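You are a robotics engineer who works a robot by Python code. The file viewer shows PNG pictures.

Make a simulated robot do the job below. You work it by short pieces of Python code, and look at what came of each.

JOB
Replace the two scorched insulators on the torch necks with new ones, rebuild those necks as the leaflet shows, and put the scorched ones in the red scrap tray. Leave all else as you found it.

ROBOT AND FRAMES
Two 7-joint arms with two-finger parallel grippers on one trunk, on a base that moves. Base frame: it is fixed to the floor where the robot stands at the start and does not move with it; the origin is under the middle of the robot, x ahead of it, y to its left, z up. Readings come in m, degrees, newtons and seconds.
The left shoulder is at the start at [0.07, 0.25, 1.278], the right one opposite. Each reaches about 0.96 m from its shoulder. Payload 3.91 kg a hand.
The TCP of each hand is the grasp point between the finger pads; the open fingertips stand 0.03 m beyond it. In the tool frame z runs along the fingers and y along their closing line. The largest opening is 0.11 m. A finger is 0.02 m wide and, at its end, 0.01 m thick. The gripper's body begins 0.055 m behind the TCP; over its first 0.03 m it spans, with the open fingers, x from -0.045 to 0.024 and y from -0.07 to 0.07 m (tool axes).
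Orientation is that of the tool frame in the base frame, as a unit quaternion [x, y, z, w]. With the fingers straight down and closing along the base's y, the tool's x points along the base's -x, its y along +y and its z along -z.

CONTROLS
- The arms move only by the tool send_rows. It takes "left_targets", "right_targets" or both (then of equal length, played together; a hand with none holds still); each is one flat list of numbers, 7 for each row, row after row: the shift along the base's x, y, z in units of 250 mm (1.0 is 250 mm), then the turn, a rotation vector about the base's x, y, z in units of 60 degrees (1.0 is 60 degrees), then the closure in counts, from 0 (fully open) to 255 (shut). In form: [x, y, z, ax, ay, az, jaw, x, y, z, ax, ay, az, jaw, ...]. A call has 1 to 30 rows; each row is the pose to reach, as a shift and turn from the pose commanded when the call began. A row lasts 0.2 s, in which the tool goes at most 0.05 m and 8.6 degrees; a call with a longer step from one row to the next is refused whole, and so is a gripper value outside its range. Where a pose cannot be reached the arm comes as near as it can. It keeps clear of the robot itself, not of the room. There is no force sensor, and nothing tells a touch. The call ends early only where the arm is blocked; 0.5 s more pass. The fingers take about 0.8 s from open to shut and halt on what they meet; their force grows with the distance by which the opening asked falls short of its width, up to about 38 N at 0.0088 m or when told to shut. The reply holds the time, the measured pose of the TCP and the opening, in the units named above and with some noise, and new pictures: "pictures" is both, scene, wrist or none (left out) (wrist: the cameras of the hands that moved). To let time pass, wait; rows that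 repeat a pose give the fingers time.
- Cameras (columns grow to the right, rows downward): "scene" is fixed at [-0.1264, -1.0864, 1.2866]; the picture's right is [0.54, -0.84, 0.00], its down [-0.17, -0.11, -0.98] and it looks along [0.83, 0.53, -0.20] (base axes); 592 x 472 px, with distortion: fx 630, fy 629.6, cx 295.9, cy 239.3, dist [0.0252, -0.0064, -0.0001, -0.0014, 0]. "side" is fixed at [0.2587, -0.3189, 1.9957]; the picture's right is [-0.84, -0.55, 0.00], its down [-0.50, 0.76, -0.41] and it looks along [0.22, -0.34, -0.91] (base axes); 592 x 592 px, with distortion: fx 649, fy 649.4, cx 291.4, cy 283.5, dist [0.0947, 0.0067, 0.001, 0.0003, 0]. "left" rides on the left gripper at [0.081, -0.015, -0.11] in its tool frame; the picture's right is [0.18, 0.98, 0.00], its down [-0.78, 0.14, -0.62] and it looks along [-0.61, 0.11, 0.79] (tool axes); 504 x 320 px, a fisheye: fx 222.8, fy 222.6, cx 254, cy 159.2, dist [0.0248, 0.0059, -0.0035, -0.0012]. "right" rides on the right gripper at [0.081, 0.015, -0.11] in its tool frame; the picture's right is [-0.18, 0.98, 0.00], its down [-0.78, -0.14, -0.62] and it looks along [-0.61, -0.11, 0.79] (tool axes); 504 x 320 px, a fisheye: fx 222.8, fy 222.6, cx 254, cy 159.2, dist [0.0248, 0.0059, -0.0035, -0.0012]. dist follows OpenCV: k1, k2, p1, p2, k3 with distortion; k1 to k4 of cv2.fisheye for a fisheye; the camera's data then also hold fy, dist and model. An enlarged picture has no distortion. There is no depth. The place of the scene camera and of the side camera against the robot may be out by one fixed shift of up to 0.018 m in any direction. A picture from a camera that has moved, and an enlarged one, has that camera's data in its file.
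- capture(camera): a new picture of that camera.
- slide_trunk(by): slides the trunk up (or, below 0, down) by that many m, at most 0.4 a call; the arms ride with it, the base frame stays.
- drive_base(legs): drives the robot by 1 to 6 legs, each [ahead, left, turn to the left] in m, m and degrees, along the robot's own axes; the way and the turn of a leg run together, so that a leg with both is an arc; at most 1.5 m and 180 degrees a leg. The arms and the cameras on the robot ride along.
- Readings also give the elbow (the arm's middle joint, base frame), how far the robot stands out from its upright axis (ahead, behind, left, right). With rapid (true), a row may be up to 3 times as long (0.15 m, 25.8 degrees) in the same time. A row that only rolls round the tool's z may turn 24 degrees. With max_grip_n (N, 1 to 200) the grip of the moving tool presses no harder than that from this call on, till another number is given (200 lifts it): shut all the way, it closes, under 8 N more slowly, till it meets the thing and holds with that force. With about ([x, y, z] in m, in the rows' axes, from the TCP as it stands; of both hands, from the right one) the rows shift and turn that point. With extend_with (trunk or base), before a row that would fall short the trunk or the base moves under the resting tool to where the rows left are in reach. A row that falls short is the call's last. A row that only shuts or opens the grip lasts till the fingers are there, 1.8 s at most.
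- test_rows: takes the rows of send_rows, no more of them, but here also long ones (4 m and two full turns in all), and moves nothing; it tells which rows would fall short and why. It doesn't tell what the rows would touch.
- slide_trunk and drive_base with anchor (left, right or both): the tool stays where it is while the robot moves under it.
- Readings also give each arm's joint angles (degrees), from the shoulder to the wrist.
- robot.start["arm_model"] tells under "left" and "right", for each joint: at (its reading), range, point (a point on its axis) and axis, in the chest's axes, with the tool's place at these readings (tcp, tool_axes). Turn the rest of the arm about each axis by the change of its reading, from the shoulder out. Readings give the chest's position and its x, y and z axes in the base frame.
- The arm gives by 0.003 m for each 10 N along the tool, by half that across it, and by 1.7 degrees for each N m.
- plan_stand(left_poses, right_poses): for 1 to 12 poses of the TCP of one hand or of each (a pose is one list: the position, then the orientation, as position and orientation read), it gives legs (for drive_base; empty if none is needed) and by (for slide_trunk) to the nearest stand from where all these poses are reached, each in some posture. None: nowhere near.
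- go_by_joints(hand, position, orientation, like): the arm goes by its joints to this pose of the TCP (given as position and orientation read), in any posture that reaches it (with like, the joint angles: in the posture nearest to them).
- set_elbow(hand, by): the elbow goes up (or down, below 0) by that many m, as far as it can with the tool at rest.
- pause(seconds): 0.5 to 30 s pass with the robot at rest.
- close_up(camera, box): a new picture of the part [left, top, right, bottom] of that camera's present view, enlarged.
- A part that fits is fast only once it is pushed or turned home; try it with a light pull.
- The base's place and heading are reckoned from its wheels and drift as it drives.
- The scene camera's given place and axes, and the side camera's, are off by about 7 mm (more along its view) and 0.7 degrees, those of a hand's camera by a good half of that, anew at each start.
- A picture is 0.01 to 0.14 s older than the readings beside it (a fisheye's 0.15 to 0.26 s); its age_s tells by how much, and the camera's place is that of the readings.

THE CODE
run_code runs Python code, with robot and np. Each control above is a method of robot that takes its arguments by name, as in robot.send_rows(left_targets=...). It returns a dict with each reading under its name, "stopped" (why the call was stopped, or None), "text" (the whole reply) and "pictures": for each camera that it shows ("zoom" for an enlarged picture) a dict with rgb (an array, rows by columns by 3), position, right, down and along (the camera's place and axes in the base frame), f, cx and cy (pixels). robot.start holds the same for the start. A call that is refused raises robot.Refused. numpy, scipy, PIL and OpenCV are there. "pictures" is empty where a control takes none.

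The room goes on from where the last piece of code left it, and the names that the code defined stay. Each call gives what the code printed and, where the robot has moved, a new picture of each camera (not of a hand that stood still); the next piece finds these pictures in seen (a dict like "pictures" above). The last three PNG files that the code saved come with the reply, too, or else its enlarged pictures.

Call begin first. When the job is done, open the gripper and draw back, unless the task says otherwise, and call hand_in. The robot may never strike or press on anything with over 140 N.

Request:
begin()

```text
The code runs in /workdir/runs/start0.
time: 0.0
left_position: [0.5014, -0.0121, 1.233]
left_orientation: [0.0, 1.0, 0.0, 0.0]
left_opening: 0.1098
left_joint angles: [106.7, 18.0, -87.2, 101.1, -73.1, 94.5, -95.8]
left_elbow: [0.44, 0.3536, 1.391]
right_position: [0.3951, -0.4631, 1.2363]
right_orientation: [0.0, 1.0, 0.0, 0.0]
right_opening: 0.1101
right_joint angles: [54.8, 85.3, -27.0, 121.4, -77.1, 115.0, -142.6]
right_elbow: [0.1149, -0.6487, 1.2709]
trunk travel left (down, up): [-0.713, 0.227]
robot x, y, heading: [-0.0012, -0.0026, -0.3]
stands out: [0.546, 0.29, 0.413, 0.725]
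chest position: [0.0033, -0.0013, 1.2782]
chest axes: [[1.0, 0.0, -0.0032], [0.0, 1.0, 0.0017], [0.0032, -0.0017, 1.0]]
at 0 s; pictures: scene, right, left, side
```

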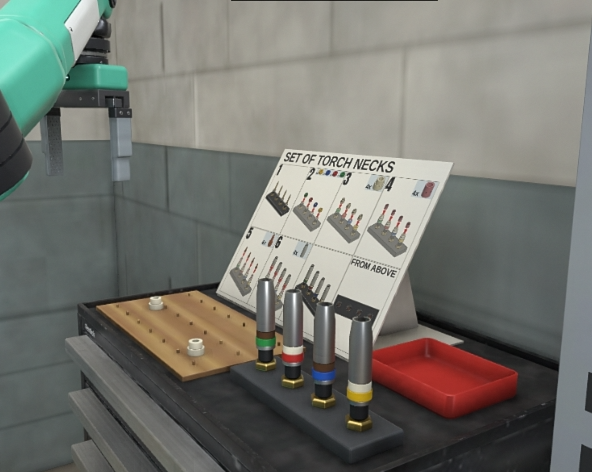

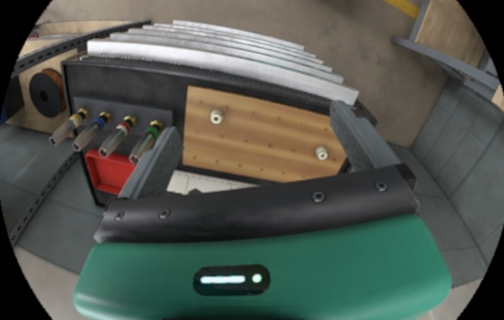

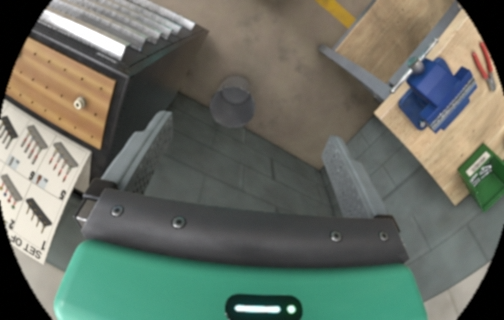

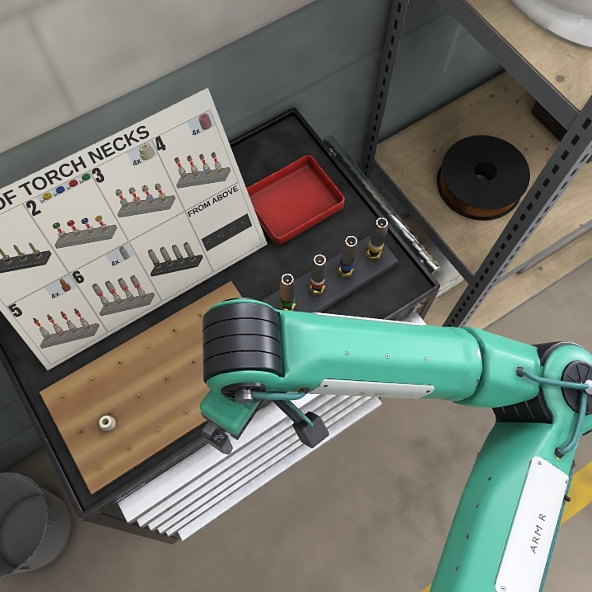

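```python
print(robot.start.keys())
for k,v in robot.start['pictures'].items():
    print(k,{a:(b if a!='rgb' else b.shape) for a,b in v.items()})
print(robot.start['arm_model'])
r=robot.close_up(camera='side',box=[0,90,270,360])
print(r['text'])
r=robot.close_up(camera='scene',box=[230,260,400,440])
r=robot.close_up(camera='scene',box=[210,140,460,360])
```

```text
dict_keys(['stopped', 'text', 'time', 'left_position', 'left_orientation', 'left_opening', 'left_joint angles', 'left_elbow', 'right_position', 'right_orientation', 'right_opening', 'right_joint angles', 'right_elbow', 'trunk travel left (down, up)', 'robot x, y, heading', 'stands out', 'chest position', 'chest axes', 'pictures', 'arm_model'])
scene {'position': array([-0.1264, -1.0864,  1.2866]), 'right': array([ 0.5369, -0.8436,  0.    ]), 'down': array([-0.1667, -0.1061, -0.9803]), 'along': array([ 0.827 ,  0.5263, -0.1976]), 'f': 630.0, 'cx': 295.9, 'cy': 239.3, 'fy': 629.6, 'dist': array([ 0.0252, -0.0064, -0.0001, -0.0014,  0.    ]), 'model': 'radial', 'age_s': 0.046, 'rgb': (472, 592, 3)}
right {'position': array([ 0.3144, -0.4493,  1.3478]), 'right': array([ 0.1776,  0.9841, -0.0013]), 'down': array([ 0.7768, -0.1394,  0.6141]), 'along': array([ 0.6041, -0.11  , -0.7892]), 'f': 222.8, 'cx': 254.0, 'cy': 159.2, 'fy': 222.6, 'dist': array([ 0.0248,  0.0059, -0.0035, -0.0012]), 'model': 'fisheye', 'age_s': 0.211, 'rgb': (320, 504, 3)}
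left {'position': array([ 0.4206, -0.027 ,  1.3441]), 'right': array([-1.791e-01,  9.839e-01,  6.000e-04]), 'down': array([0.7749, 0.1407, 0.6163]), 'along': array([ 0.6062,  0.1108, -0.7875]), 'f': 222.8, 'cx': 254.0, 'cy': 159.2, 'fy': 222.6, 'dist': array([ 0.0248,  0.0059, -0.0035, -0.0012]), 'model': 'fisheye', 'age_s': 0.259, 'rgb': (320, 504, 3)}
side {'position': array([ 0.2587, -0.3189,  1.9957]), 'right': array([-0.8364, -0.5482,  0.    ]), 'down': array([-0.5006,  0.7637, -0.4075]), 'along': array([ 0.2234, -0.3409, -0.9132]), 'f': 649.0, 'cx': 291.4, 'cy': 283.5, 'fy': 649.4, 'dist': array([0.0947, 0.0067, 0.001 , 0.0003, 0.    ]), 'model': 'radial', 'age_s': 0.048, 'rgb': (592, 592, 3)}
{'left': {'at': [106.67, 18.02, -87.17, 101.1, -73.06, 94.55, -95.8], 'range': [[-66.0, 170.0], [-23.0, 147.0], [-147.0, 147.0], [2.0, 144.0], [-164.0, 164.0], [-115.0, 115.0], [-172.0, 172.0]], 'point': [[0.0659, 0.1765, 0.0003], [0.0659, 0.2521, 0.0001], [0.1751, 0.2893, 0.0331], [0.4356, 0.357, 0.1129], [0.4665, 0.2421, 0.1287], [0.4918, -0.0074, 0.1495], [0.4922, -0.0075, 0.0945]], 'axis': [[0.0, -1.0, 0.0017], [-0.2899, 0.0016, 0.9571], [-0.9102, -0.3097, -0.2751], [0.3041, -0.0486, -0.9514], [-0.1007, 0.9915, -0.0828], [0.9948, 0.1016, 0.0066], [-0.0069, 0.0028, 1.0]], 'slides': [False, False, False, False, False, False, False], 'tcp': [0.4931, -0.0079, -0.0405], 'tool_axes': [[-1.0, -0.0006, -0.0069], [-0.0005, 1.0, -0.0029], [0.0069, -0.0028, -1.0]]}, 'right': {'at': [54.79, 85.35, -26.99, 121.38, -77.15, 114.97, -142.64], 'range': [[-66.0, 170.0], [-23.0, 147.0], [-147.0, 147.0], [2.0, 144.0], [-164.0, 164.0], [-115.0, 115.0], [-172.0, 172.0]], 'point': [[0.0659, -0.1723, 0.0008], [0.0659, -0.2479, 0.001], [0.0739, -0.3675, -0.0044], [0.1101, -0.6458, -0.0076], [0.2055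, -0.5972, 0.0468], [0.3862, -0.4585, 0.1537], [0.3865, -0.4587, 0.0987]], 'axis': [[0.0, -1.0, 0.0017], [-0.5739, -0.0014, -0.8189], [0.0664, -0.9968, -0.0449], [-0.4669, -0.0708, 0.8815], [0.7183, 0.5511, 0.4247], [-0.6068, 0.7948, -0.0052], [0.0054, -0.0025, -1.0]], 'slides': [False, False, False, False, False, False, False], 'tcp': [0.3872, -0.459, -0.0363], 'tool_axes': [[-1.0, -0.0001, -0.0054], [-0.0001, 1.0, -0.0025], [0.0054, -0.0025, -1.0]]}}
2.21 times; it has an f, cx and cy of its own
at 0 s; pictures: 002_zoom.png, 003_zoom.png, 004_zoom.png
```

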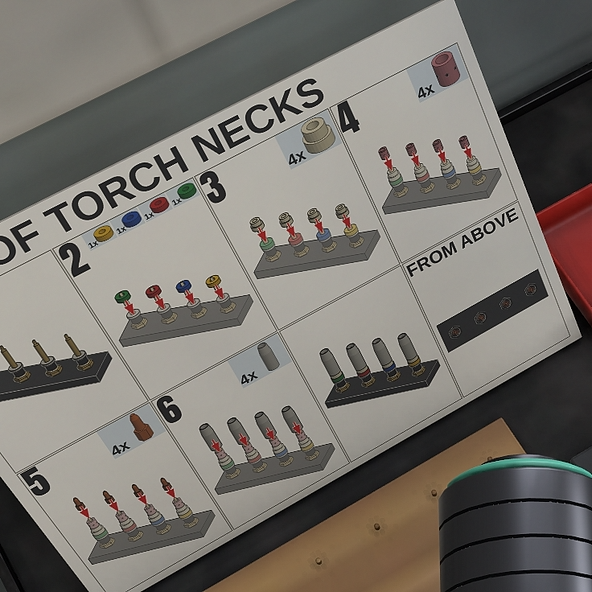

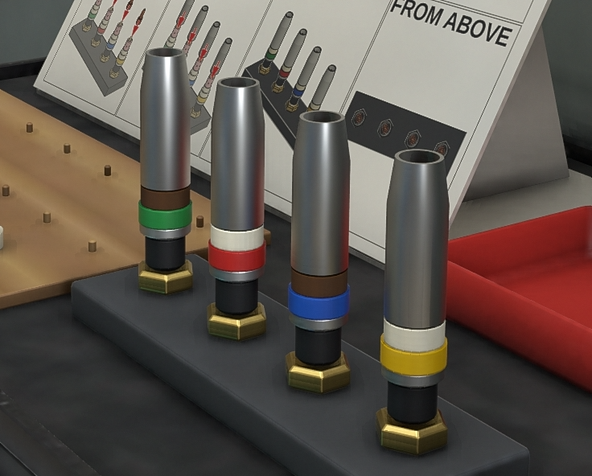

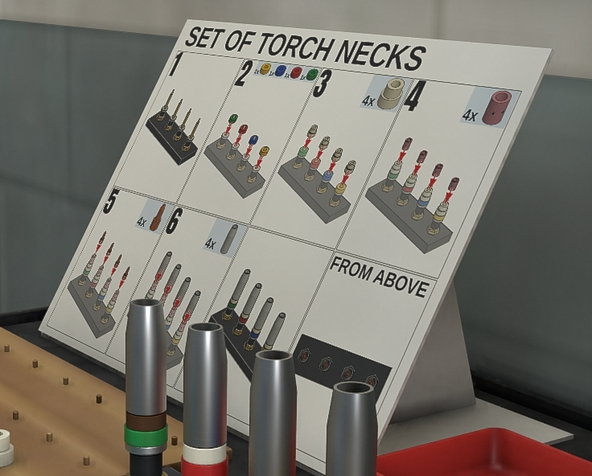

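```python
r=robot.close_up(camera='side',box=[125,100,235,210])
r=robot.close_up(camera='side',box=[15,255,125,365])
r=robot.close_up(camera='side',box=[75,220,185,330])
```

```text
at 0 s; pictures: 005_zoom.png, 006_zoom.png, 007_zoom.png
```

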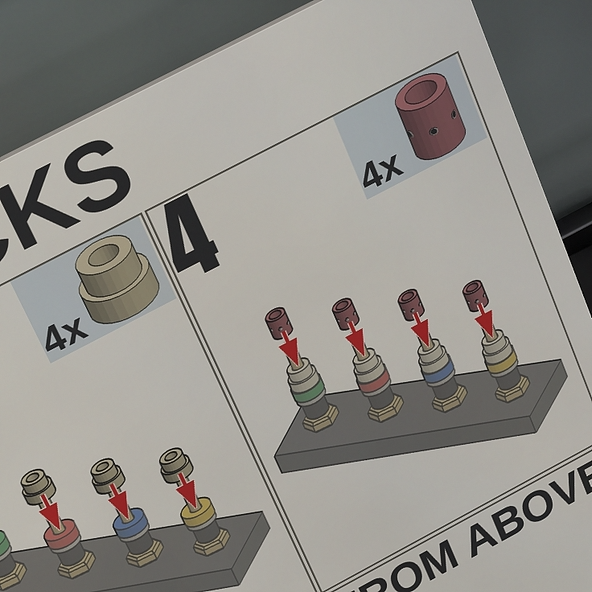

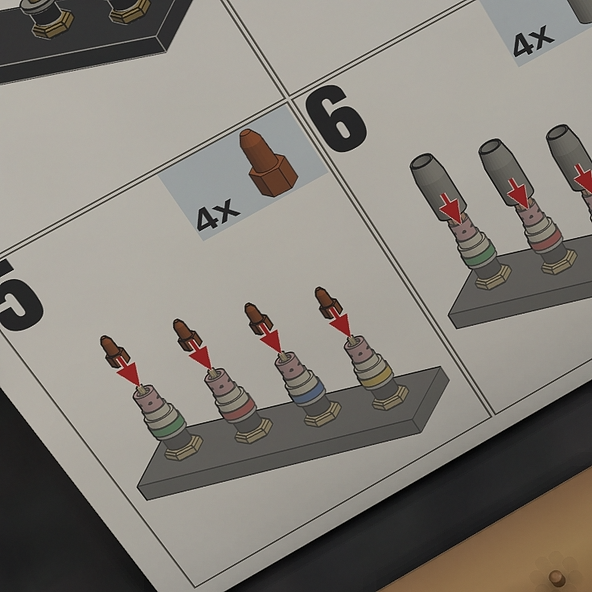

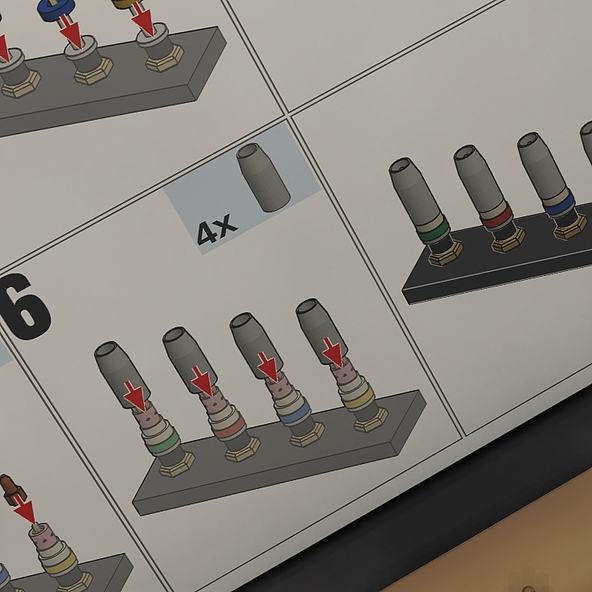

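```python
r=robot.close_up(camera='scene',box=[90,270,280,400])
r=robot.close_up(camera='side',box=[270,205,400,335])
r=robot.close_up(camera='side',box=[30,270,270,510])
```

```text
at 0 s; pictures: 008_zoom.png, 009_zoom.png, 010_zoom.png
```

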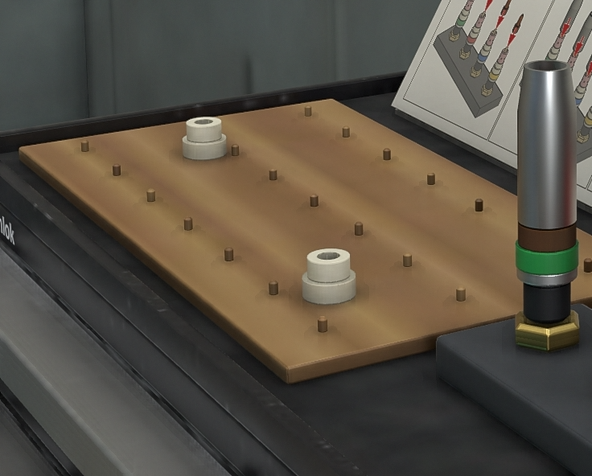

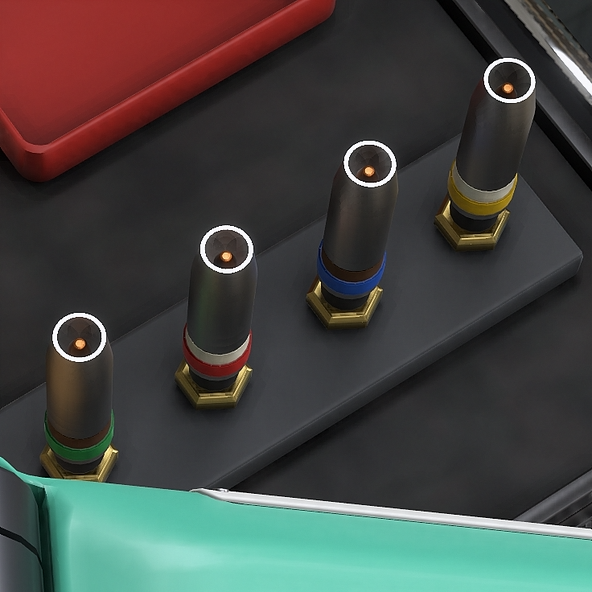

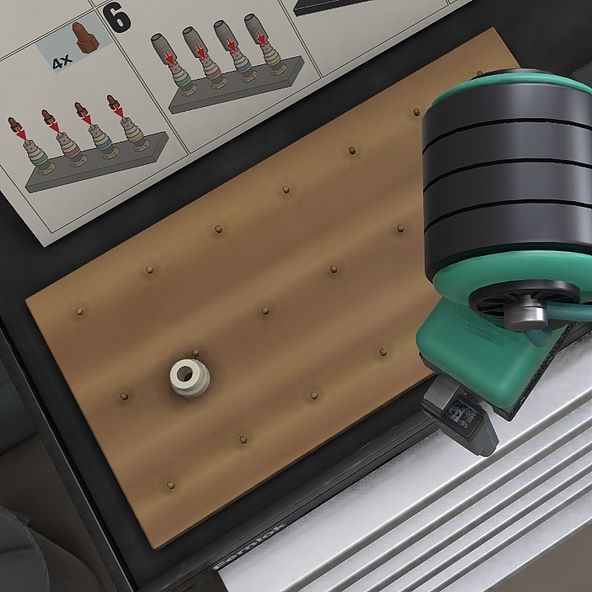

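```python
import cv2, time, json
from scipy.spatial.transform import Rotation as Rot
from scipy.optimize import least_squares
from PIL import Image, ImageDraw
np.set_printoptions(precision=4,suppress=True,linewidth=160)
def camR(p):
    R=np.array([p['right'],p['down'],p['along']]).T
    U,_,Vt=np.linalg.svd(R); return U@Vt
def camK(p): return np.array([[p['f'],0,p['cx']],[0,p.get('fy',p['f']),p['cy']],[0,0,1.]])
def ray_c(p,uv):
    K=camK(p); pts=np.array(uv,float).reshape(-1,1,2)
    m=p.get('model',None)
    if m=='fisheye': n=cv2.fisheye.undistortPoints(pts,K,np.array(p['dist'],float)).reshape(-1,2)
    elif m=='radial': n=cv2.undistortPoints(pts,K,np.array(p['dist'],float)).reshape(-1,2)
    else: n=((pts.reshape(-1,2)-[K[0,2],K[1,2]])/[K[0,0],K[1,1]])
    d=np.c_[n,np.ones(len(n))]; return d/np.linalg.norm(d,axis=1)[:,None]
def ray(p,uv):
    d=ray_c(p,uv)@camR(p).T
    return np.array(p['position']), d[0] if len(d)==1 else d
def proj(p,X):
    X=np.array(X,float).reshape(-1,3); c=(X-p['position'])@camR(p); K=camK(p); m=p.get('model',None)
    if m=='fisheye': uv=cv2.fisheye.projectPoints(c.reshape(-1,1,3),np.zeros(3),np.zeros(3),K,np.array(p['dist'],float))[0].reshape(-1,2)
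    elif m=='radial': uv=cv2.projectPoints(c,np.zeros(3),np.zeros(3),K,np.array(p['dist'],float))[0].reshape(-1,2)
    else: uv=c[:,:2]/c[:,2:]*[K[0,0],K[1,1]]+[K[0,2],K[1,2]]
    return uv
def tri(obs):
    A=np.zeros((3,3));b=np.zeros(3);rs=[]
    for p,uv in obs:
        o,d=ray(p,uv);M=np.eye(3)-np.outer(d,d);A+=M;b+=M@o;rs.append((o,M))
    X=np.linalg.solve(A,b); return X,[float(np.linalg.norm(M@(X-o))) for o,M in rs]
def onz(p,uv,z):
    o,d=ray(p,uv); return o+d*(z-o[2])/d[2]
zs=robot.close_up(camera='scene',box=[230,260,400,440])['pictures']['zoom']
zd=robot.close_up(camera='side',box=[270,205,400,335])['pictures']['zoom']
print({a:(b if a!='rgb' else b.shape) for a,b in zs.items()})
for n,a,b in [('g',(165,52),(79,337)),('r',(238,82),(227,249)),('b',(322,117),(370,163)),('y',(419,157),(510,80))]:
    print(n,tri([(zs,a),(zd,b)]))
zs2=robot.close_up(camera='scene',box=[90,270,280,400])['pictures']['zoom']
zd2=robot.close_up(camera='side',box=[30,270,270,510])['pictures']['zoom']
print('ins far',tri([(zs2,(204,121)),(zd2,(186,375))]))
print('corner',tri([(zs2,(20,147)),(zd2,(156,549))]))
print('corner',tri([(zs2,(333,99)),(zd2,(25,300))]))
print('peg',tri([(zs2,(85,143)),(zd2,(170,485))]))
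```

```text
{'position': array([-0.1264, -1.0864,  1.2866]), 'right': array([ 0.5369, -0.8436,  0.    ]), 'down': array([-0.1667, -0.1061, -0.9803]), 'along': array([ 0.827 ,  0.5263, -0.1976]), 'f': 1669.7, 'cx': 245.2, 'cy': -55.0, 'age_s': 0.046, 'rgb': (476, 592, 3)}
g (array([ 0.487 , -0.657 ,  1.0874]), [0.004616634701458368, 0.004616634701458532])
r (array([ 0.4631, -0.7122,  1.0873]), [0.004459097086711779, 0.004459097086711605])
b (array([ 0.4397, -0.7675,  1.0869]), [0.004357010837034166, 0.004357010837034291])
y (array([ 0.416 , -0.8228,  1.0867]), [0.004083908125378459, 0.004083908125378371])
ins far (array([ 0.6139, -0.3411,  0.9816]), [0.005228641846902396, 0.005228641846902444])
corner (array([ 0.5665, -0.2494,  0.9639]), [0.005627773136576814, 0.0056277731365766475])
corner (array([ 0.7402, -0.3216,  0.9607]), [0.005614184551720343, 0.0056141845517204214])
peg (array([ 0.5826, -0.2832,  0.9678]), [0.005881944139009108, 0.005881944139009325])
at 0 s; pictures: 012_zoom.png, 013_zoom.png, 014_zoom.png
```

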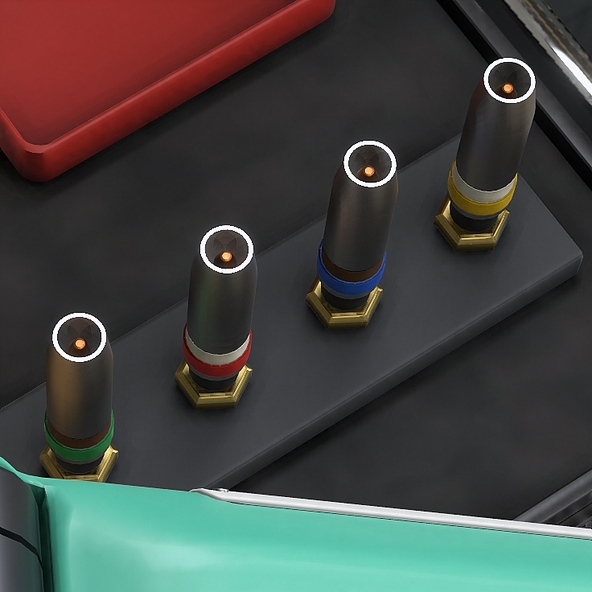

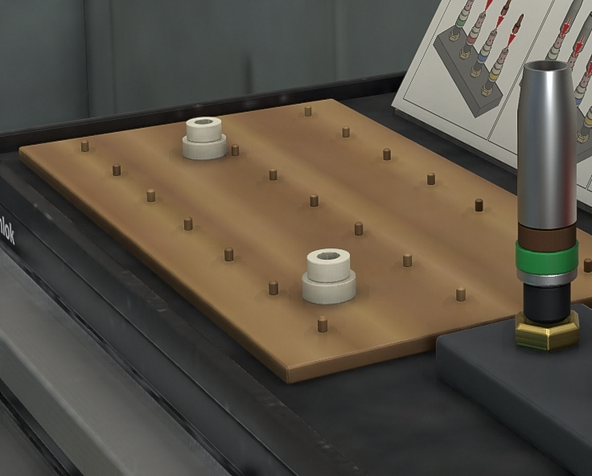

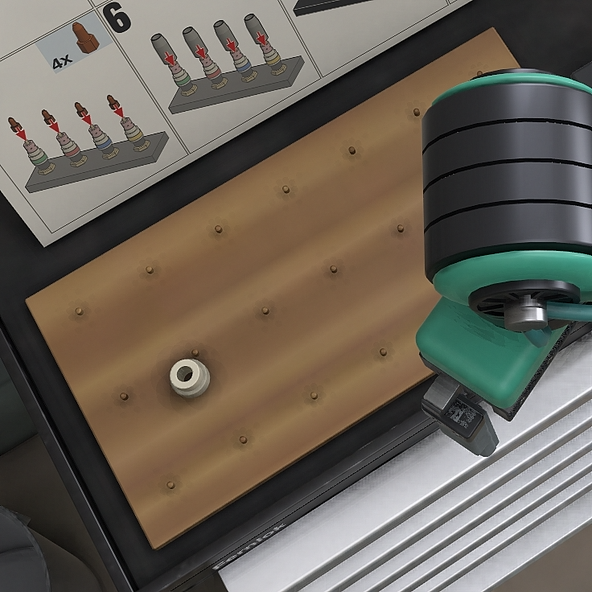

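```python
P=[]
for i in range(6):
    r=robot.pause(seconds=0.5);P.append(r['right_position']+r['right_orientation'] if isinstance(r['right_position'],list) else np.r_[r['right_position'],r['right_orientation']])
print(np.array(P)); print(r['text'])
c=robot.capture(camera='right'); print(c.keys(), c['text'])
p0=np.mean(np.array(P)[:,:3],0)
for yaw in (-57,-23,0,67):
  for tgt in ([0.44,-0.7675,1.04],[0.487,-0.657,1.15],[0.614,-0.341,1.0]):
    d=(np.array(tgt)-p0)/0.25
    t=robot.test_rows(right_targets=[*d,0,0,yaw/60,0])
    print(yaw,tgt,t['text'])
```

```text
[[ 0.3955 -0.4626  1.2361  0.      1.      0.      0.    ]
 [ 0.3955 -0.4627  1.2362  0.      1.      0.      0.    ]
 [ 0.3954 -0.4627  1.2362  0.      1.      0.      0.    ]
 [ 0.3954 -0.4627  1.2362  0.      1.      0.      0.    ]
 [ 0.3954 -0.4627  1.2362  0.      1.      0.      0.    ]
 [ 0.3954 -0.4627  1.2361  0.      1.      0.      0.    ]]
time: 3.1
left_position: [0.5017, -0.0117, 1.2332]
left_orientation: [0.0, 1.0, 0.001, 0.0]
left_opening: 0.1098
left_joint angles: [106.7, 18.0, -87.2, 101.0, -73.0, 94.6, -95.9]
left_elbow: [0.44, 0.3536, 1.391]
right_position: [0.3954, -0.4627, 1.2361]
right_orientation: [0.0, 1.0, 0.0, 0.0]
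right_opening: 0.1101
right_joint angles: [54.8, 85.2, -27.0, 121.3, -77.1, 115.1, -142.5]
right_elbow: [0.1155, -0.6493, 1.2692]
trunk travel left (down, up): [-0.713, 0.227]
robot x, y, heading: [-0.0012, -0.0026, -0.3]
stands out: [0.546, 0.29, 0.414, 0.725]
chest position: [0.0033, -0.0013, 1.2782]
chest axes: [[1.0, 0.0, -0.0032], [0.0, 1.0, 0.0017], [0.0032, -0.0017, 1.0]]
dict_keys(['stopped', 'text', 'taken', 'pictures']) taken
-57 [0.44, -0.7675, 1.04] every row is in reach
-57 [0.487, -0.657, 1.15] every row is in reach
-57 [0.614, -0.341, 1.0] every row is in reach
-23 [0.44, -0.7675, 1.04] every row is in reach
-23 [0.487, -0.657, 1.15] every row is in reach
-23 [0.614, -0.341, 1.0] every row is in reach
0 [0.44, -0.7675, 1.04] right hand would fall short: row 1 (row 1: joint 7 at its end (1 is at the shoulder); short by 0.177 m and 0.0 degrees; another posture of the arm reaches the last pose; with extend_with the robot looks for a place from which the rows are in reach)
0 [0.487, -0.657, 1.15] right hand would fall short: row 1 (row 1: joint 7 at its end (1 is at the shoulder); short by 0.042 m and 0.0 degrees; another posture of the arm reaches the last pose; with extend_with the robot looks for a place from which the rows are in reach)
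0 [0.614, -0.341, 1.0] every row is in reach
67 [0.44, -0.7675, 1.04] right hand would fall short: row 1 (row 1: joint 7 at its end (1 is at the shoulder); short by 0.284 m and 52.0 degrees; another posture of the arm reaches the last pose; with extend_with the robot looks for a place from which the rows are in reach)
67 [0.487, -0.657, 1.15] right hand would fall short: row 1 (row 1: joint 7 at its end (1 is at the shoulder); short by 0.167 m and 49.0 degrees; another posture of the arm reaches the last pose; with extend_with the robot looks for a place from which the rows are in reach)
67 [0.614, -0.341, 1.0] right hand would fall short: row 1 (row 1: joint 7 at its end (1 is at the shoulder); short by 0.172 m and 34.0 degrees; another posture of the arm reaches the last pose; with extend_with the robot looks for a place from which the rows are in reach)
at 3 s; pictures: scene, side
```

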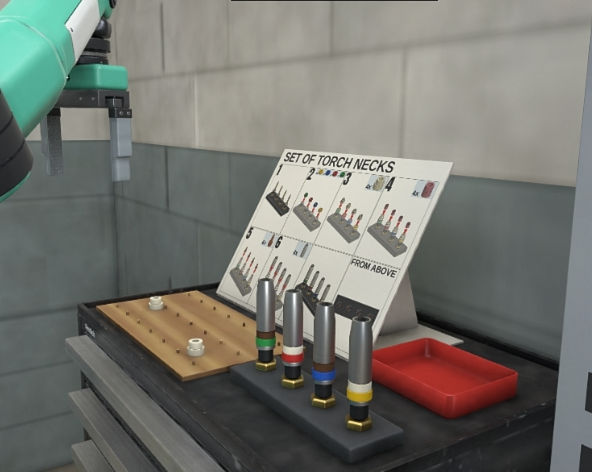

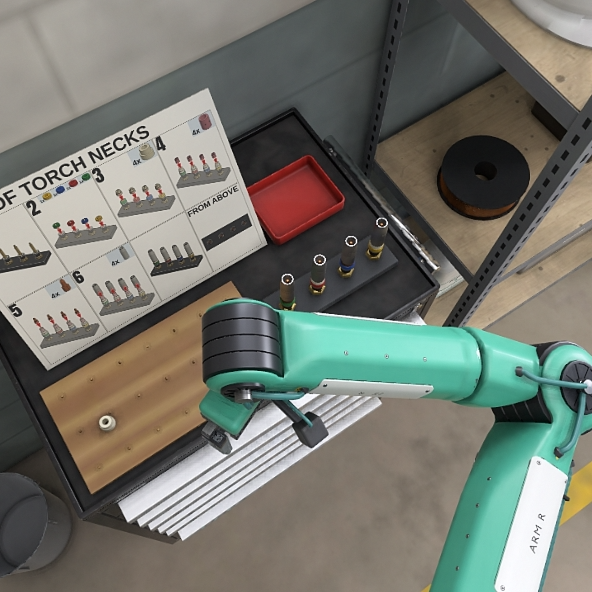

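```python
R0=Rot.from_quat([0,1,0,0])
def Ryaw(y): return Rot.from_euler('z',y,degrees=True)*R0
S={'p':np.array([0.3954,-0.4627,1.2362]),'R':R0,'jaw':0,'last':r}
def jaw_of(w): return float(np.clip(255*(1-w/0.11),0,255))
def rd(r,verbose=True):
    p=np.array(r['right_position']);R=Rot.from_quat(r['right_orientation'])
    e=(R*S['R'].inv()).as_rotvec(degrees=True)
    if verbose: print('t',r['time'],'pos',p,'err mm',(p-S['p'])*1000,'rot err',e.round(2),'open',r['right_opening'],'stopped',r['stopped'])
    return p,R
def mv(p=None,R=None,jaw=None,step=0.04,astep=7,hold=0,verbose=True,**kw):
    p=S['p'].copy() if p is None else np.array(p,float); R=S['R'] if R is None else R; jaw=S['jaw'] if jaw is None else jaw
    d=p-S['p']; rv=(R*S['R'].inv()).as_rotvec(degrees=True)
    n=int(max(1,np.ceil(np.linalg.norm(d)/step-1e-9),np.ceil(np.linalg.norm(rv)/astep)))
    if n+hold>30:
        k=(30-hold)//1
        mv(S['p']+d*0.5,Rot.from_rotvec(rv*0.5,degrees=True)*S['R'],jaw,step,astep,0,False,**kw)
        if S['last']['stopped']: return S['last']
        return mv(p,R,jaw,step,astep,hold,verbose,**kw)
    rows=[]
    for i in range(1,n+1+hold):
        f=min(1,i/n); rows+=[*(d*f/0.25),*(rv*f/60),jaw]
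    r=robot.send_rows(right_targets=[float(x) for x in rows],**kw)
    S['last']=r;S['jaw']=jaw
    if r['stopped']:
        print('STOPPED',r['stopped']); print(r['text'])
        S['p']=np.array(r['right_position']);S['R']=Rot.from_quat(r['right_orientation'])
    else:
        S['p']=p;S['R']=R
    rd(r,verbose); return r
def cap(cam): return robot.capture(camera=cam)['pictures'][cam]
def zoom(cam,box): return robot.close_up(camera=cam,box=[int(round(b)) for b in box])['pictures']['zoom']
YAW=-57
r=mv([0.47,-0.62,1.22],Ryaw(YAW))
print(r['text'])
```

```text
t 5.4 pos [ 0.4699 -0.6201  1.2213] err mm [-0.1 -0.1  1.3] rot err [ 0.31  0.09 -0.13] open 0.1101 stopped None
time: 5.4
left_position: [0.5014, -0.0116, 1.2333]
left_orientation: [0.0, 1.0, 0.001, 0.0]
left_opening: 0.1098
left_joint angles: [106.7, 18.1, -87.1, 101.2, -73.0, 94.6, -95.8]
left_elbow: [0.44, 0.3536, 1.391]
right_position: [0.4699, -0.6201, 1.2213]
right_orientation: [0.478, 0.878, 0.002, -0.002]
right_opening: 0.1101
right_joint angles: [54.1, 82.3, -28.9, 93.6, -93.2, 115.5, -114.6]
right_elbow: [0.1299, -0.6462, 1.2561]
right joints allow a turn about the tool's z of: [280.0, -50.0]
trunk travel left (down, up): [-0.713, 0.227]
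robot x, y, heading: [-0.0012, -0.0026, -0.3]
stands out: [0.546, 0.29, 0.414, 0.711]
chest position: [0.0034, -0.0015, 1.2782]
chest axes: [[1.0, 0.0, -0.0033], [0.0, 1.0, 0.0018], [0.0033, -0.0018, 1.0]]
at 5 s; pictures: scene, right, side
```

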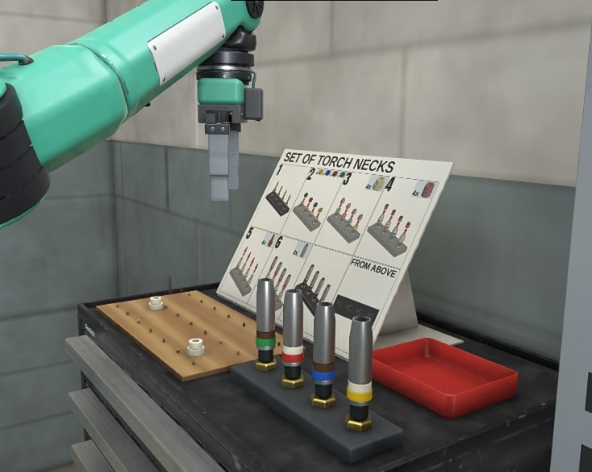

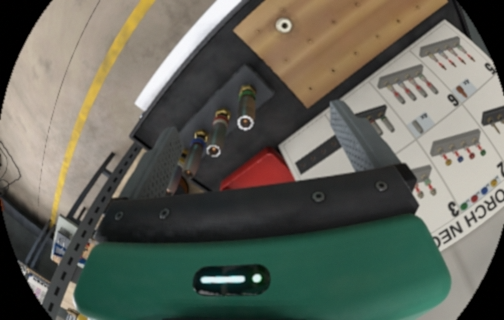

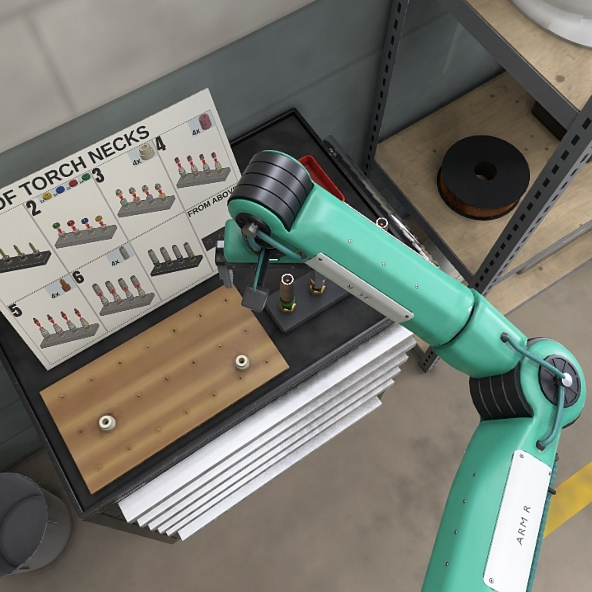

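```python
r=mv([0.47,-0.62,1.18],jaw=255,hold=3)
print(r['right_joint angles'],r['right_elbow'])
sc=cap('scene'); u=proj(sc,r['right_position'])[0]; print(u)
z1=zoom('scene',[u[0]-50,u[1]-45,u[0]+50,u[1]+45])
z2=zoom('right',[180,70,330,220])
```

```text
t 7.3 pos [ 0.468  -0.6191  1.1812] err mm [-2.   0.9  1.2] rot err [ 0.06  0.36 -0.13] open 0.0 stopped None
[48.3, 85.4, -30.9, 95.6, -91.5, 107.7, -114.5] [0.1143, -0.6473, 1.2639]
[233.464  201.6294]
at 7 s; pictures: scene, right, side, 039_zoom.png, 040_zoom.png
```

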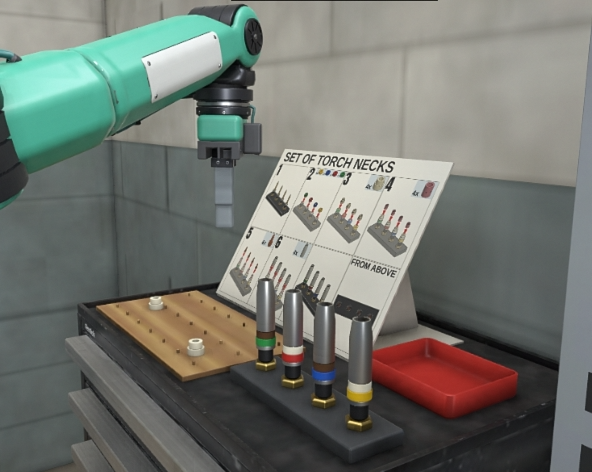

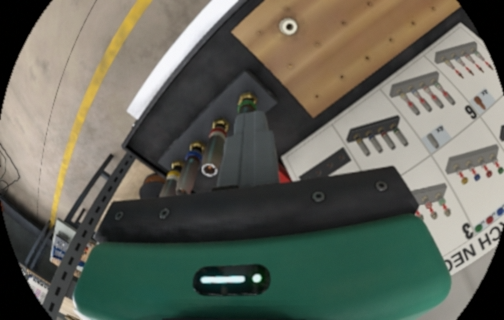

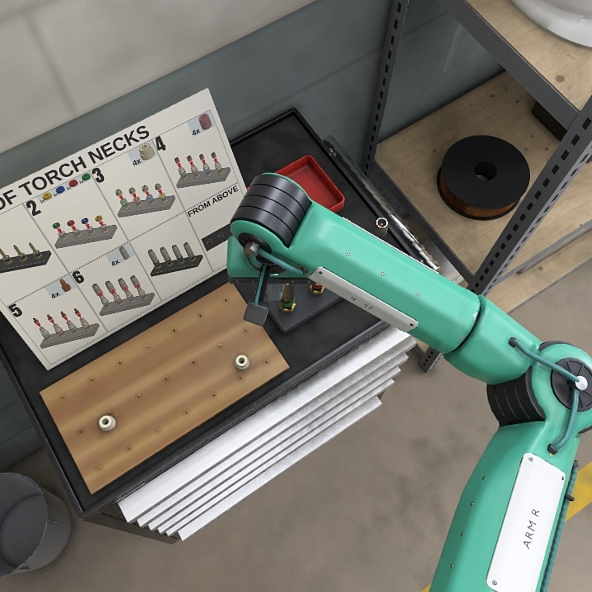

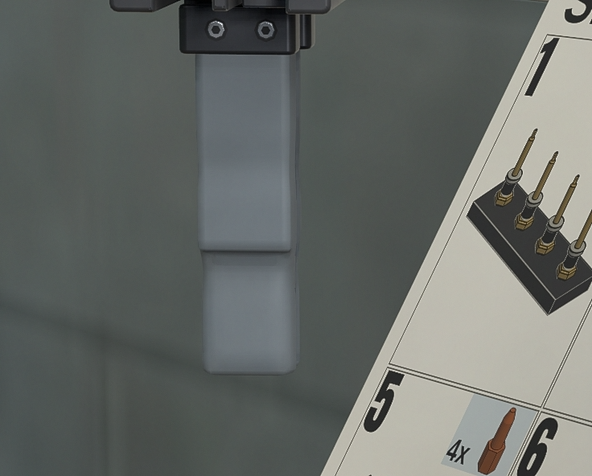

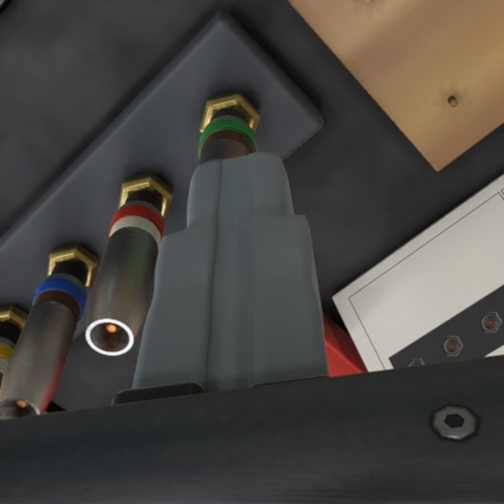

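```python
print({a:(b if a!='rgb' else b.shape) for a,b in z2.items()})
print({a:(b if a!='rgb' else b.shape) for a,b in seen['right'].items()})
N0={'g':np.array([0.487,-0.657,1.0874]),'r':np.array([0.4631,-0.7122,1.0873]),'b':np.array([0.4397,-0.7675,1.0869]),'y':np.array([0.416,-0.8228,1.0867])}
DATA=[]
def zoom_at(cam,full,X,half=42,halfv=None):
    u=proj(full,X)[0];H,W=full['rgb'].shape[:2];hv=halfv or half
    cx=np.clip(u[0],half,W-half);cy=np.clip(u[1],hv,H-hv)
    return zoom(cam,[cx-half,cy-hv,cx+half,cy+hv])
def collect(targets,half=45):
    r=robot.pause(seconds=0.5)
    full=cap('right');d={'r':r,'full':full,'z':{}}
    for k,X in targets.items():
        u=proj(full,X)[0]
        if 60<u[0]<444 and 5<u[1]<215: d['z'][k]=zoom_at('right',full,X,half)
    sc=cap('scene');u=proj(sc,r['right_position'])[0]
    if 50<u[0]<540 and 50<u[1]<420: d['scene']=zoom('scene',[u[0]-58,u[1]-55,u[0]+42,u[1]+35])
    DATA.append(d);return d
mv(jaw=0,hold=2)
for p,y in [([0.47,-0.66,1.17],-57),([0.45,-0.74,1.16],-57),([0.42,-0.80,1.16],-57),([0.42,-0.78,1.16],-113),([0.47,-0.70,1.16],-150),([0.49,-0.70,1.17],-90),([0.49,-0.69,1.17],-25)]:
    r=mv(p,Ryaw(y))
    if r['stopped']:break
    d=collect(N0);print(list(d['z']),r['right_joint angles'],r['right_elbow'])
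def montage(ims,cols=4,w=None,name='m.png'):
    ims=[i['rgb'] if isinstance(i,dict) else i for i in ims]
    if w: ims=[cv2.resize(i,(w,int(round(i.shape[0]*w/i.shape[1]))),interpolation=cv2.INTER_AREA) for i in ims]
    h=max(i.shape[0] for i in ims);ww=max(i.shape[1] for i in ims);rows=(len(ims)+cols-1)//cols
    M=np.zeros((rows*h,min(cols,len(ims))*ww,3),np.uint8)
    for k,i in enumerate(ims): M[k//cols*h:k//cols*h+i.shape[0],k%cols*ww:k%cols*ww+i.shape[1]]=i
    Image.fromarray(M).save(name)
montage([z for d in DATA for z in d['z'].values()],cols=6,w=200)
```

```text
{'position': array([ 0.438 , -0.5433,  1.2918]), 'right': array([ 0.9234,  0.384 , -0.0051]), 'down': array([ 0.3058, -0.7273,  0.6145]), 'along': array([ 0.2323, -0.569 , -0.7889]), 'f': 684.8, 'cx': 248.4, 'cy': 302.6, 'age_s': 0.199, 'rgb': (504, 504, 3)}
{'position': array([ 0.438 , -0.5433,  1.2918]), 'right': array([ 0.9234,  0.384 , -0.0051]), 'down': array([ 0.3058, -0.7273,  0.6145]), 'along': array([ 0.2323, -0.569 , -0.7889]), 'f': 222.8, 'cx': 254.0, 'cy': 159.2, 'fy': 222.6, 'dist': array([ 0.0248,  0.0059, -0.0035, -0.0012]), 'model': 'fisheye', 'age_s': 0.199, 'rgb': (320, 504, 3)}
t 8.7 pos [ 0.4682 -0.6192  1.1809] err mm [-1.8  0.8  0.9] rot err [-0.04  0.41 -0.13] open 0.11 stopped None
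t 9.6 pos [ 0.4675 -0.6603  1.1713] err mm [-2.5 -0.3  1.3] rot err [-0.05  0.16 -0.13] open 0.11 stopped None
['g', 'r', 'b', 'y'] [47.0, 86.5, -31.5, 90.0, -92.6, 105.7, -120.9] [0.1074, -0.6501, 1.2663]
t 11.1 pos [ 0.448  -0.7403  1.1621] err mm [-2.  -0.3  2.1] rot err [ 0.01  0.26 -0.13] open 0.11 stopped None
['g', 'r', 'b', 'y'] [44.8, 89.4, -32.4, 79.1, -92.9, 102.2, -133.7] [0.0949, -0.6478, 1.2784]
t 12.4 pos [ 0.4188 -0.8005  1.1618] err mm [-1.2 -0.5  1.8] rot err [ 0.01  0.26 -0.13] open 0.11 stopped None
['r', 'b', 'y'] [43.5, 91.9, -33.2, 70.8, -92.2, 100.2, -143.4] [0.0799, -0.6496, 1.2905]
t 14.8 pos [ 0.4175 -0.7784  1.1619] err mm [-2.5  1.6  1.9] rot err [ 0.22  0.29 -0.1 ] open 0.11 stopped None
['r', 'b', 'y'] [41.7, 94.1, -34.0, 75.4, -88.9, 98.4, -84.1] [0.0703, -0.6472, 1.3015]
t 17.1 pos [ 0.4673 -0.7014  1.162 ] err mm [-2.7 -1.4  2. ] rot err [-0.14  0.08 -0.09] open 0.11 stopped None
['g', 'r', 'b', 'y'] [44.6, 86.0, -29.5, 83.8, -94.9, 104.5, -34.4] [0.1087, -0.6485, 1.2623]
t 19.8 pos [ 0.4885 -0.7003  1.1721] err mm [-1.5 -0.3  2.1] rot err [0.08 0.24 0.16] open 0.11 stopped None
['g', 'r', 'b', 'y'] [49.2, 80.6, -28.8, 80.1, -100.1, 109.4, -95.9] [0.1376, -0.6451, 1.249]
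t 22.6 pos [ 0.4893 -0.6883  1.1725] err mm [-0.7  1.7  2.5] rot err [0.02 0.11 0.18] open 0.11 stopped None
['g', 'r', 'b', 'y'] [49.9, 81.4, -30.6, 82.2, -98.6, 108.4, -158.7] [0.1342, -0.6443, 1.2525]
at 23 s; pictures: scene, right, side, m.png
```

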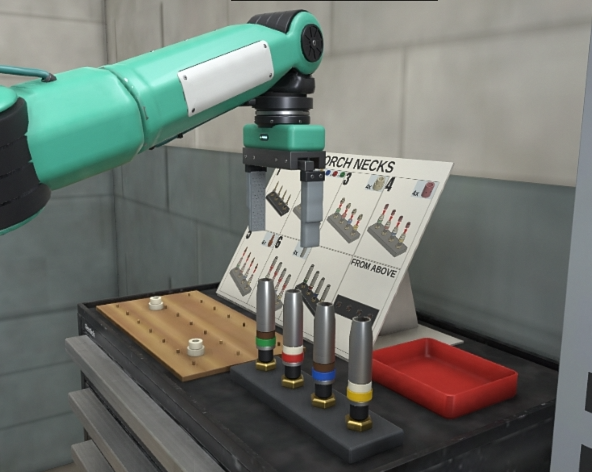

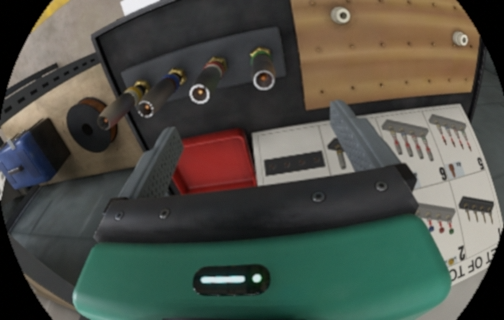

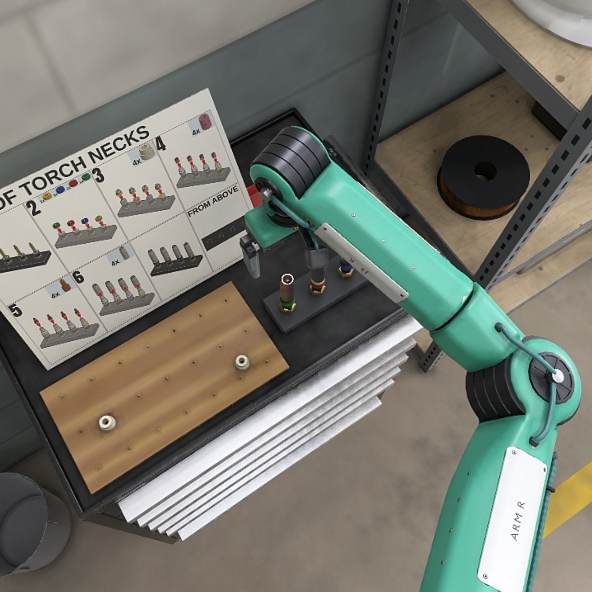

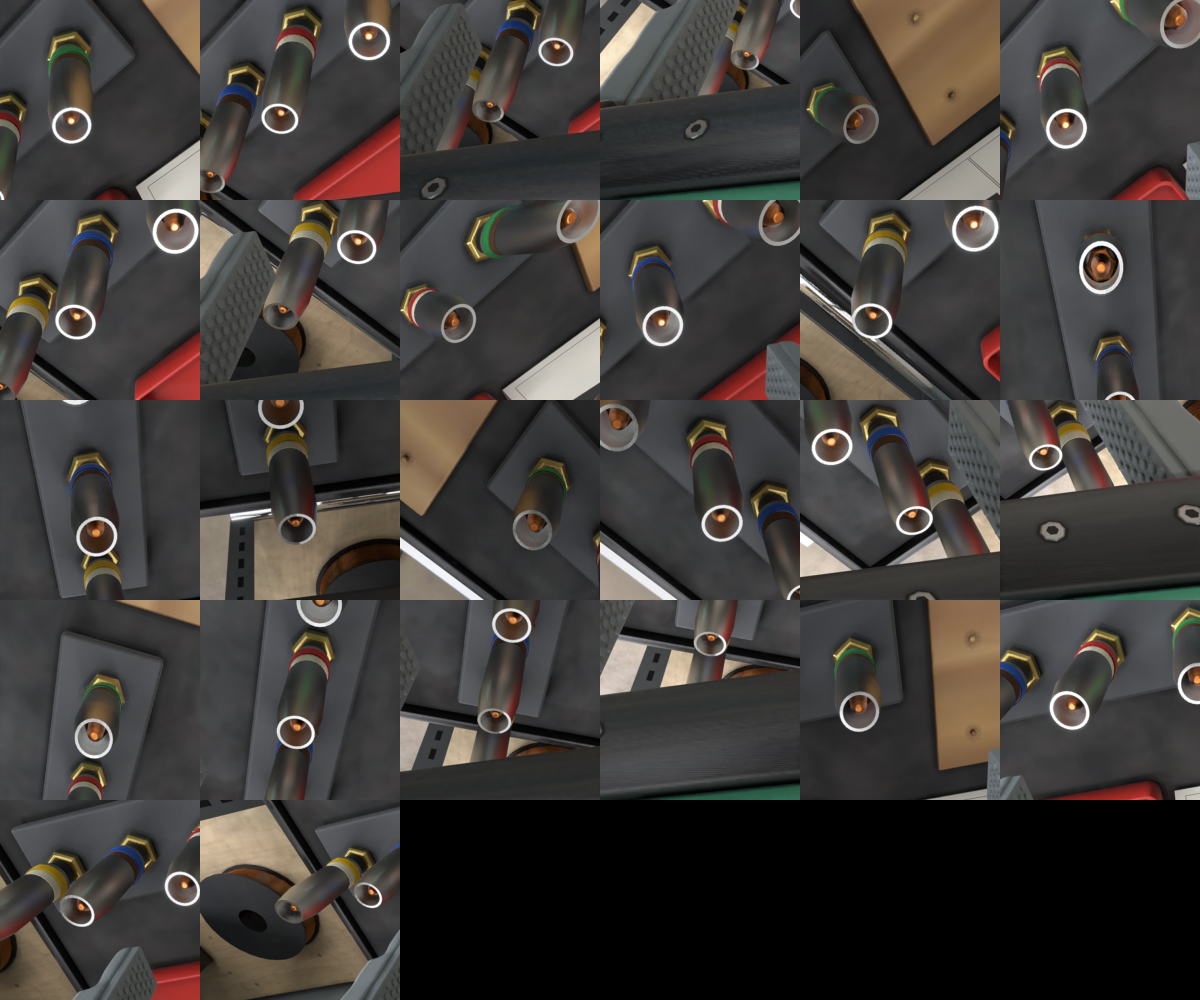

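```python
from scipy.ndimage import map_coordinates, gaussian_filter
from scipy.optimize import minimize
man={(0,'g'):(71,124),(0,'r'):(80,118),(0,'b'):(88,110),(1,'g'):(61,123),(1,'r'):(66,128),(1,'b'):(76,121),(2,'r'):(58,123),(2,'b'):(63,126),(2,'y'):(72,120),(3,'r'):(101,67),(3,'b'):(96,136),(3,'y'):(97,128),(4,'g'):(132,129),(4,'r'):(122,123),(4,'b'):(114,119),(5,'g'):(94,138),(5,'r'):(96,132),(5,'b'):(94,120),(6,'g'):(59,111),(6,'r'):(70,110),(6,'b'):(78,110)}
# nominal mount from the pictures
def toolpose(r): return np.array(r['right_position']),Rot.from_quat(r['right_orientation']).as_matrix()
Rs=[];ts=[]
for d in DATA:
    p,R=toolpose(d['r']);Rs.append(R.T@camR(d['full']));ts.append(R.T@(d['full']['position']-p))
Rm=Rot.from_matrix(Rs).mean().as_matrix();tm=np.mean(ts,0);print(Rm,tm,np.std(ts,0))
CAL={'right':np.zeros(6),'scene':np.zeros(6),'side':np.zeros(6),'left':np.zeros(6)}
def fix(p,cam,c=None):
    c=CAL[cam] if c is None else c
    R=camR(p);q=dict(p);q['position']=p['position']+R@c[:3];R2=R@Rot.from_rotvec(c[3:]).as_matrix()
    q['right'],q['down'],q['along']=R2.T;return q
def samp(G,uv): return map_coordinates(G,[uv[:,1],uv[:,0]],order=1,mode='nearest')
TH=np.linspace(0,2*np.pi,120,endpoint=False);CIR=np.c_[np.cos(TH),np.sin(TH),0*TH]
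def ringfit(p,uv0,z,r0=0.0085,w=0.0014):
    G=gaussian_filter(p['rgb'].astype(float).min(2),1.0);X0=onz(p,uv0,z)
    def f(v):
        X=X0+[v[0]/1e3,v[1]/1e3,0];rr=v[2]/1e3
        s=lambda q:samp(G,proj(p,X+q*CIR))
        return -np.mean(s(rr-.3*w)+s(rr+.3*w)-s(rr-.9*w)-s(rr+.9*w))
    best=min((minimize(f,[0,0,a*1e3],method='Nelder-Mead',options={'initial_simplex':np.array([0,0,a*1e3])+np.vstack([np.zeros(3),np.eye(3)*.4])}) for a in (r0*.9,r0,r0*1.1)),key=lambda o:o.fun)
    return proj(p,X0+[best.x[0]/1e3,best.x[1]/1e3,0])[0],best.x[2],-best.fun
OBS=[]
for (i,k),uv in man.items():
    p=DATA[i]['z'][k];uv=np.array(uv)*p['rgb'].shape[1]/200
    u,rr,sc_=ringfit(p,uv,1.08);print(i,k,uv,u,round(rr,2),round(sc_));OBS.append((p,k,u))
def solve(OBS):
    keys=sorted({k for _,k,_ in OBS})
    def res(v):
        X={k:v[6+3*i:9+3*i] for i,k in enumerate(keys)};o=[]
        for p,k,u in OBS:
            q=fix(p,'right',v[:6]);a,d=ray(q,u);e=X[k]-a;o.append((e-d*(e@d))*1e3/0.15)
        return np.r_[np.concatenate(o),v[:3]/0.004,v[3:6]/0.008]
    v0=np.r_[np.zeros(6),np.concatenate([tri([(p,u) for p,kk,u in OBS if kk==k])[0] for k in keys])]
    s=least_squares(res,v0,x_scale=1e-3);cov=np.linalg.inv(s.jac.T@s.jac)
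    return s,keys,np.sqrt(np.diag(cov))
s,keys,sd=solve(OBS);print(s.x[:6],sd[:6]);print(keys,s.x[6:].reshape(-1,3),sd[6:]);print(np.linalg.norm(s.fun[:-6].reshape(-1,3),axis=1)*0.15)
```

```text
[[-0.1794 -0.7759 -0.6048]
 [ 0.9838 -0.1419 -0.1098]
 [-0.0007 -0.6147  0.7888]] [ 0.0805  0.0145 -0.1108] [0.0013 0.0008 0.0007]
0 g [178.92 312.48] [180.3097 317.0324] 8.77 303
0 r [201.6  297.36] [200.819  299.6017] 8.79 297
0 b [221.76 277.2 ] [220.8381 279.1204] 8.91 57
1 g [153.72 309.96] [153.102  314.0065] 8.85 115
1 r [166.32 322.56] [166.8604 325.0821] 8.87 311
1 b [191.52 304.92] [189.8168 308.2723] 8.9 315
2 r [146.16 309.96] [146.728 312.152] 8.84 180
2 b [158.76 317.52] [157.7086 319.0386] 8.86 284
2 y [181.44 302.4 ] [180.795 305.787] 8.89 290
3 r [254.52 168.84] [254.5737 172.3632] 8.82 347
3 b [241.92 342.72] [243.3914 345.2423] 8.86 337
3 y [244.44 322.56] [243.3295 326.2363] 8.91 148
4 g [332.64 325.08] [333.4617 329.1121] 8.85 112
4 r [307.44 309.96] [307.0553 311.4973] 8.87 308
4 b [287.28 299.88] [287.7212 304.3438] 8.9 308
5 g [236.88 347.76] [235.8495 349.9766] 8.84 260
5 r [241.92 332.64] [240.8945 334.2476] 8.87 324
5 b [236.88 302.4 ] [237.3569 305.4266] 8.91 171
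6 g [148.68 279.72] [149.1873 282.4764] 8.83 262
6 r [176.4 277.2] [175.0743 279.116 ] 8.82 307
6 b [196.56 277.2 ] [193.4461 280.1771] 8.82 213
[ 0.0033 -0.0012  0.0082 -0.0032 -0.0123  0.0025] [0.0004 0.0024 0.0031 0.0022 0.0017 0.0012]
['b', 'g', 'r', 'y'] [[ 0.4324 -0.7811  1.0867]
 [ 0.4813 -0.6716  1.0861]
 [ 0.4569 -0.7265  1.086 ]
 [ 0.4079 -0.8367  1.0855]] [0.0001 0.0001 0.0039 0.0001 0.0001 0.0039 0.0001 0.0001 0.0039 0.0001 0.0004 0.004 ]
[0.3732 0.5636 0.6053 0.5575 0.5117 0.5005 0.5039 0.3695 0.1434 0.4285 0.5737 0.1434 0.4414 0.4537 0.2487 0.3973 0.1112 0.4106 0.6069 0.6166 0.6931]
at 23 s; pictures: none, as the robot has not moved
```

```python
for d,t,R_ in zip(DATA,ts,Rs):
    p,R=toolpose(d['r'])
    print(t*1e3, Rot.from_matrix(Rm.T@R_).as_rotvec(degrees=True), (d['full']['position']-(p+R@tm))*1e3, d['r']['right_orientation'], d['r']['chest position'], d['r']['robot x, y, heading'])
    print('    ',[ (z['position']-d['full']['position'])*1e3 for z in d['z'].values()])
p,R=toolpose(robot.start);print(R.T@(robot.start['pictures']['right']['position']-p))
```

```text
[  78.6447   14.2361 -109.2549] [ 0.1298  0.068  -0.0914] [ 0.7852 -1.7537 -1.5488] [0.479, 0.878, -0.003, -0.002] [0.004, -0.0025, 1.2781] [-0.0012, -0.0026, -0.3]
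     [array([0., 0., 0.]), array([0., 0., 0.]), array([0., 0., 0.]), array([0., 0., 0.])]
[  79.646    14.7889 -111.6545] [ 0.0625 -0.0352  0.0913] [ 0.7235 -0.6047  0.847 ] [0.478, 0.878, -0.002, -0.002] [0.0038, -0.0027, 1.2781] [-0.0012, -0.0026, -0.3]
     [array([0., 0., 0.]), array([0., 0., 0.]), array([0., 0., 0.]), array([0., 0., 0.])]
[  81.8025   14.4024 -110.749 ] [-0.042   0.0164  0.0773] [-0.7765  0.9953 -0.053 ] [0.478, 0.878, -0.002, -0.002] [0.0043, -0.0035, 1.2782] [-0.0012, -0.0026, -0.3]
     [array([0., 0., 0.]), array([0., 0., 0.]), array([0., 0., 0.])]
[  81.0419   15.0602 -110.7967] [-0.1947  0.0159  0.0637] [ 0.6956  0.2469 -0.0107] [0.833, 0.554, -0.001, -0.004] [0.0044, -0.0033, 1.2782] [-0.0012, -0.0026, -0.3]
     [array([0., 0., 0.]), array([0., 0., 0.]), array([0., 0., 0.])]
[  82.5245   13.3058 -111.4999] [0.0657 0.1128 0.0814] [1.1088 2.0366 0.6956] [0.966, 0.26, -0.002, -0.002] [0.0047, -0.0031, 1.2782] [-0.0012, -0.0026, -0.3]
     [array([0., 0., 0.]), array([0., 0., 0.]), array([0., 0., 0.]), array([0., 0., 0.])]
[  79.0545   15.8954 -111.0911] [ 0.073  -0.0474 -0.0387] [ 1.3872 -1.4869  0.2787] [0.706, 0.708, -0.002, -0.002] [0.0049, -0.0017, 1.2829] [-0.0012, -0.0026, -0.3]
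     [array([0., 0., 0.]), array([0., 0., 0.]), array([0., 0., 0.]), array([0., 0., 0.])]
[  81.1025   13.9094 -110.5857] [-0.0944 -0.1305 -0.1836] [-0.7613 -0.311  -0.2184] [0.217, 0.976, 0.001, -0.001] [0.0049, -0.0017, 1.2829] [-0.0012, -0.0026, -0.3]
     [array([0., 0., 0.]), array([0., 0., 0.]), array([0., 0., 0.]), array([0., 0., 0.])]
[ 0.0807  0.0138 -0.1115]
at 23 s; pictures: none, as the robot has not moved
```

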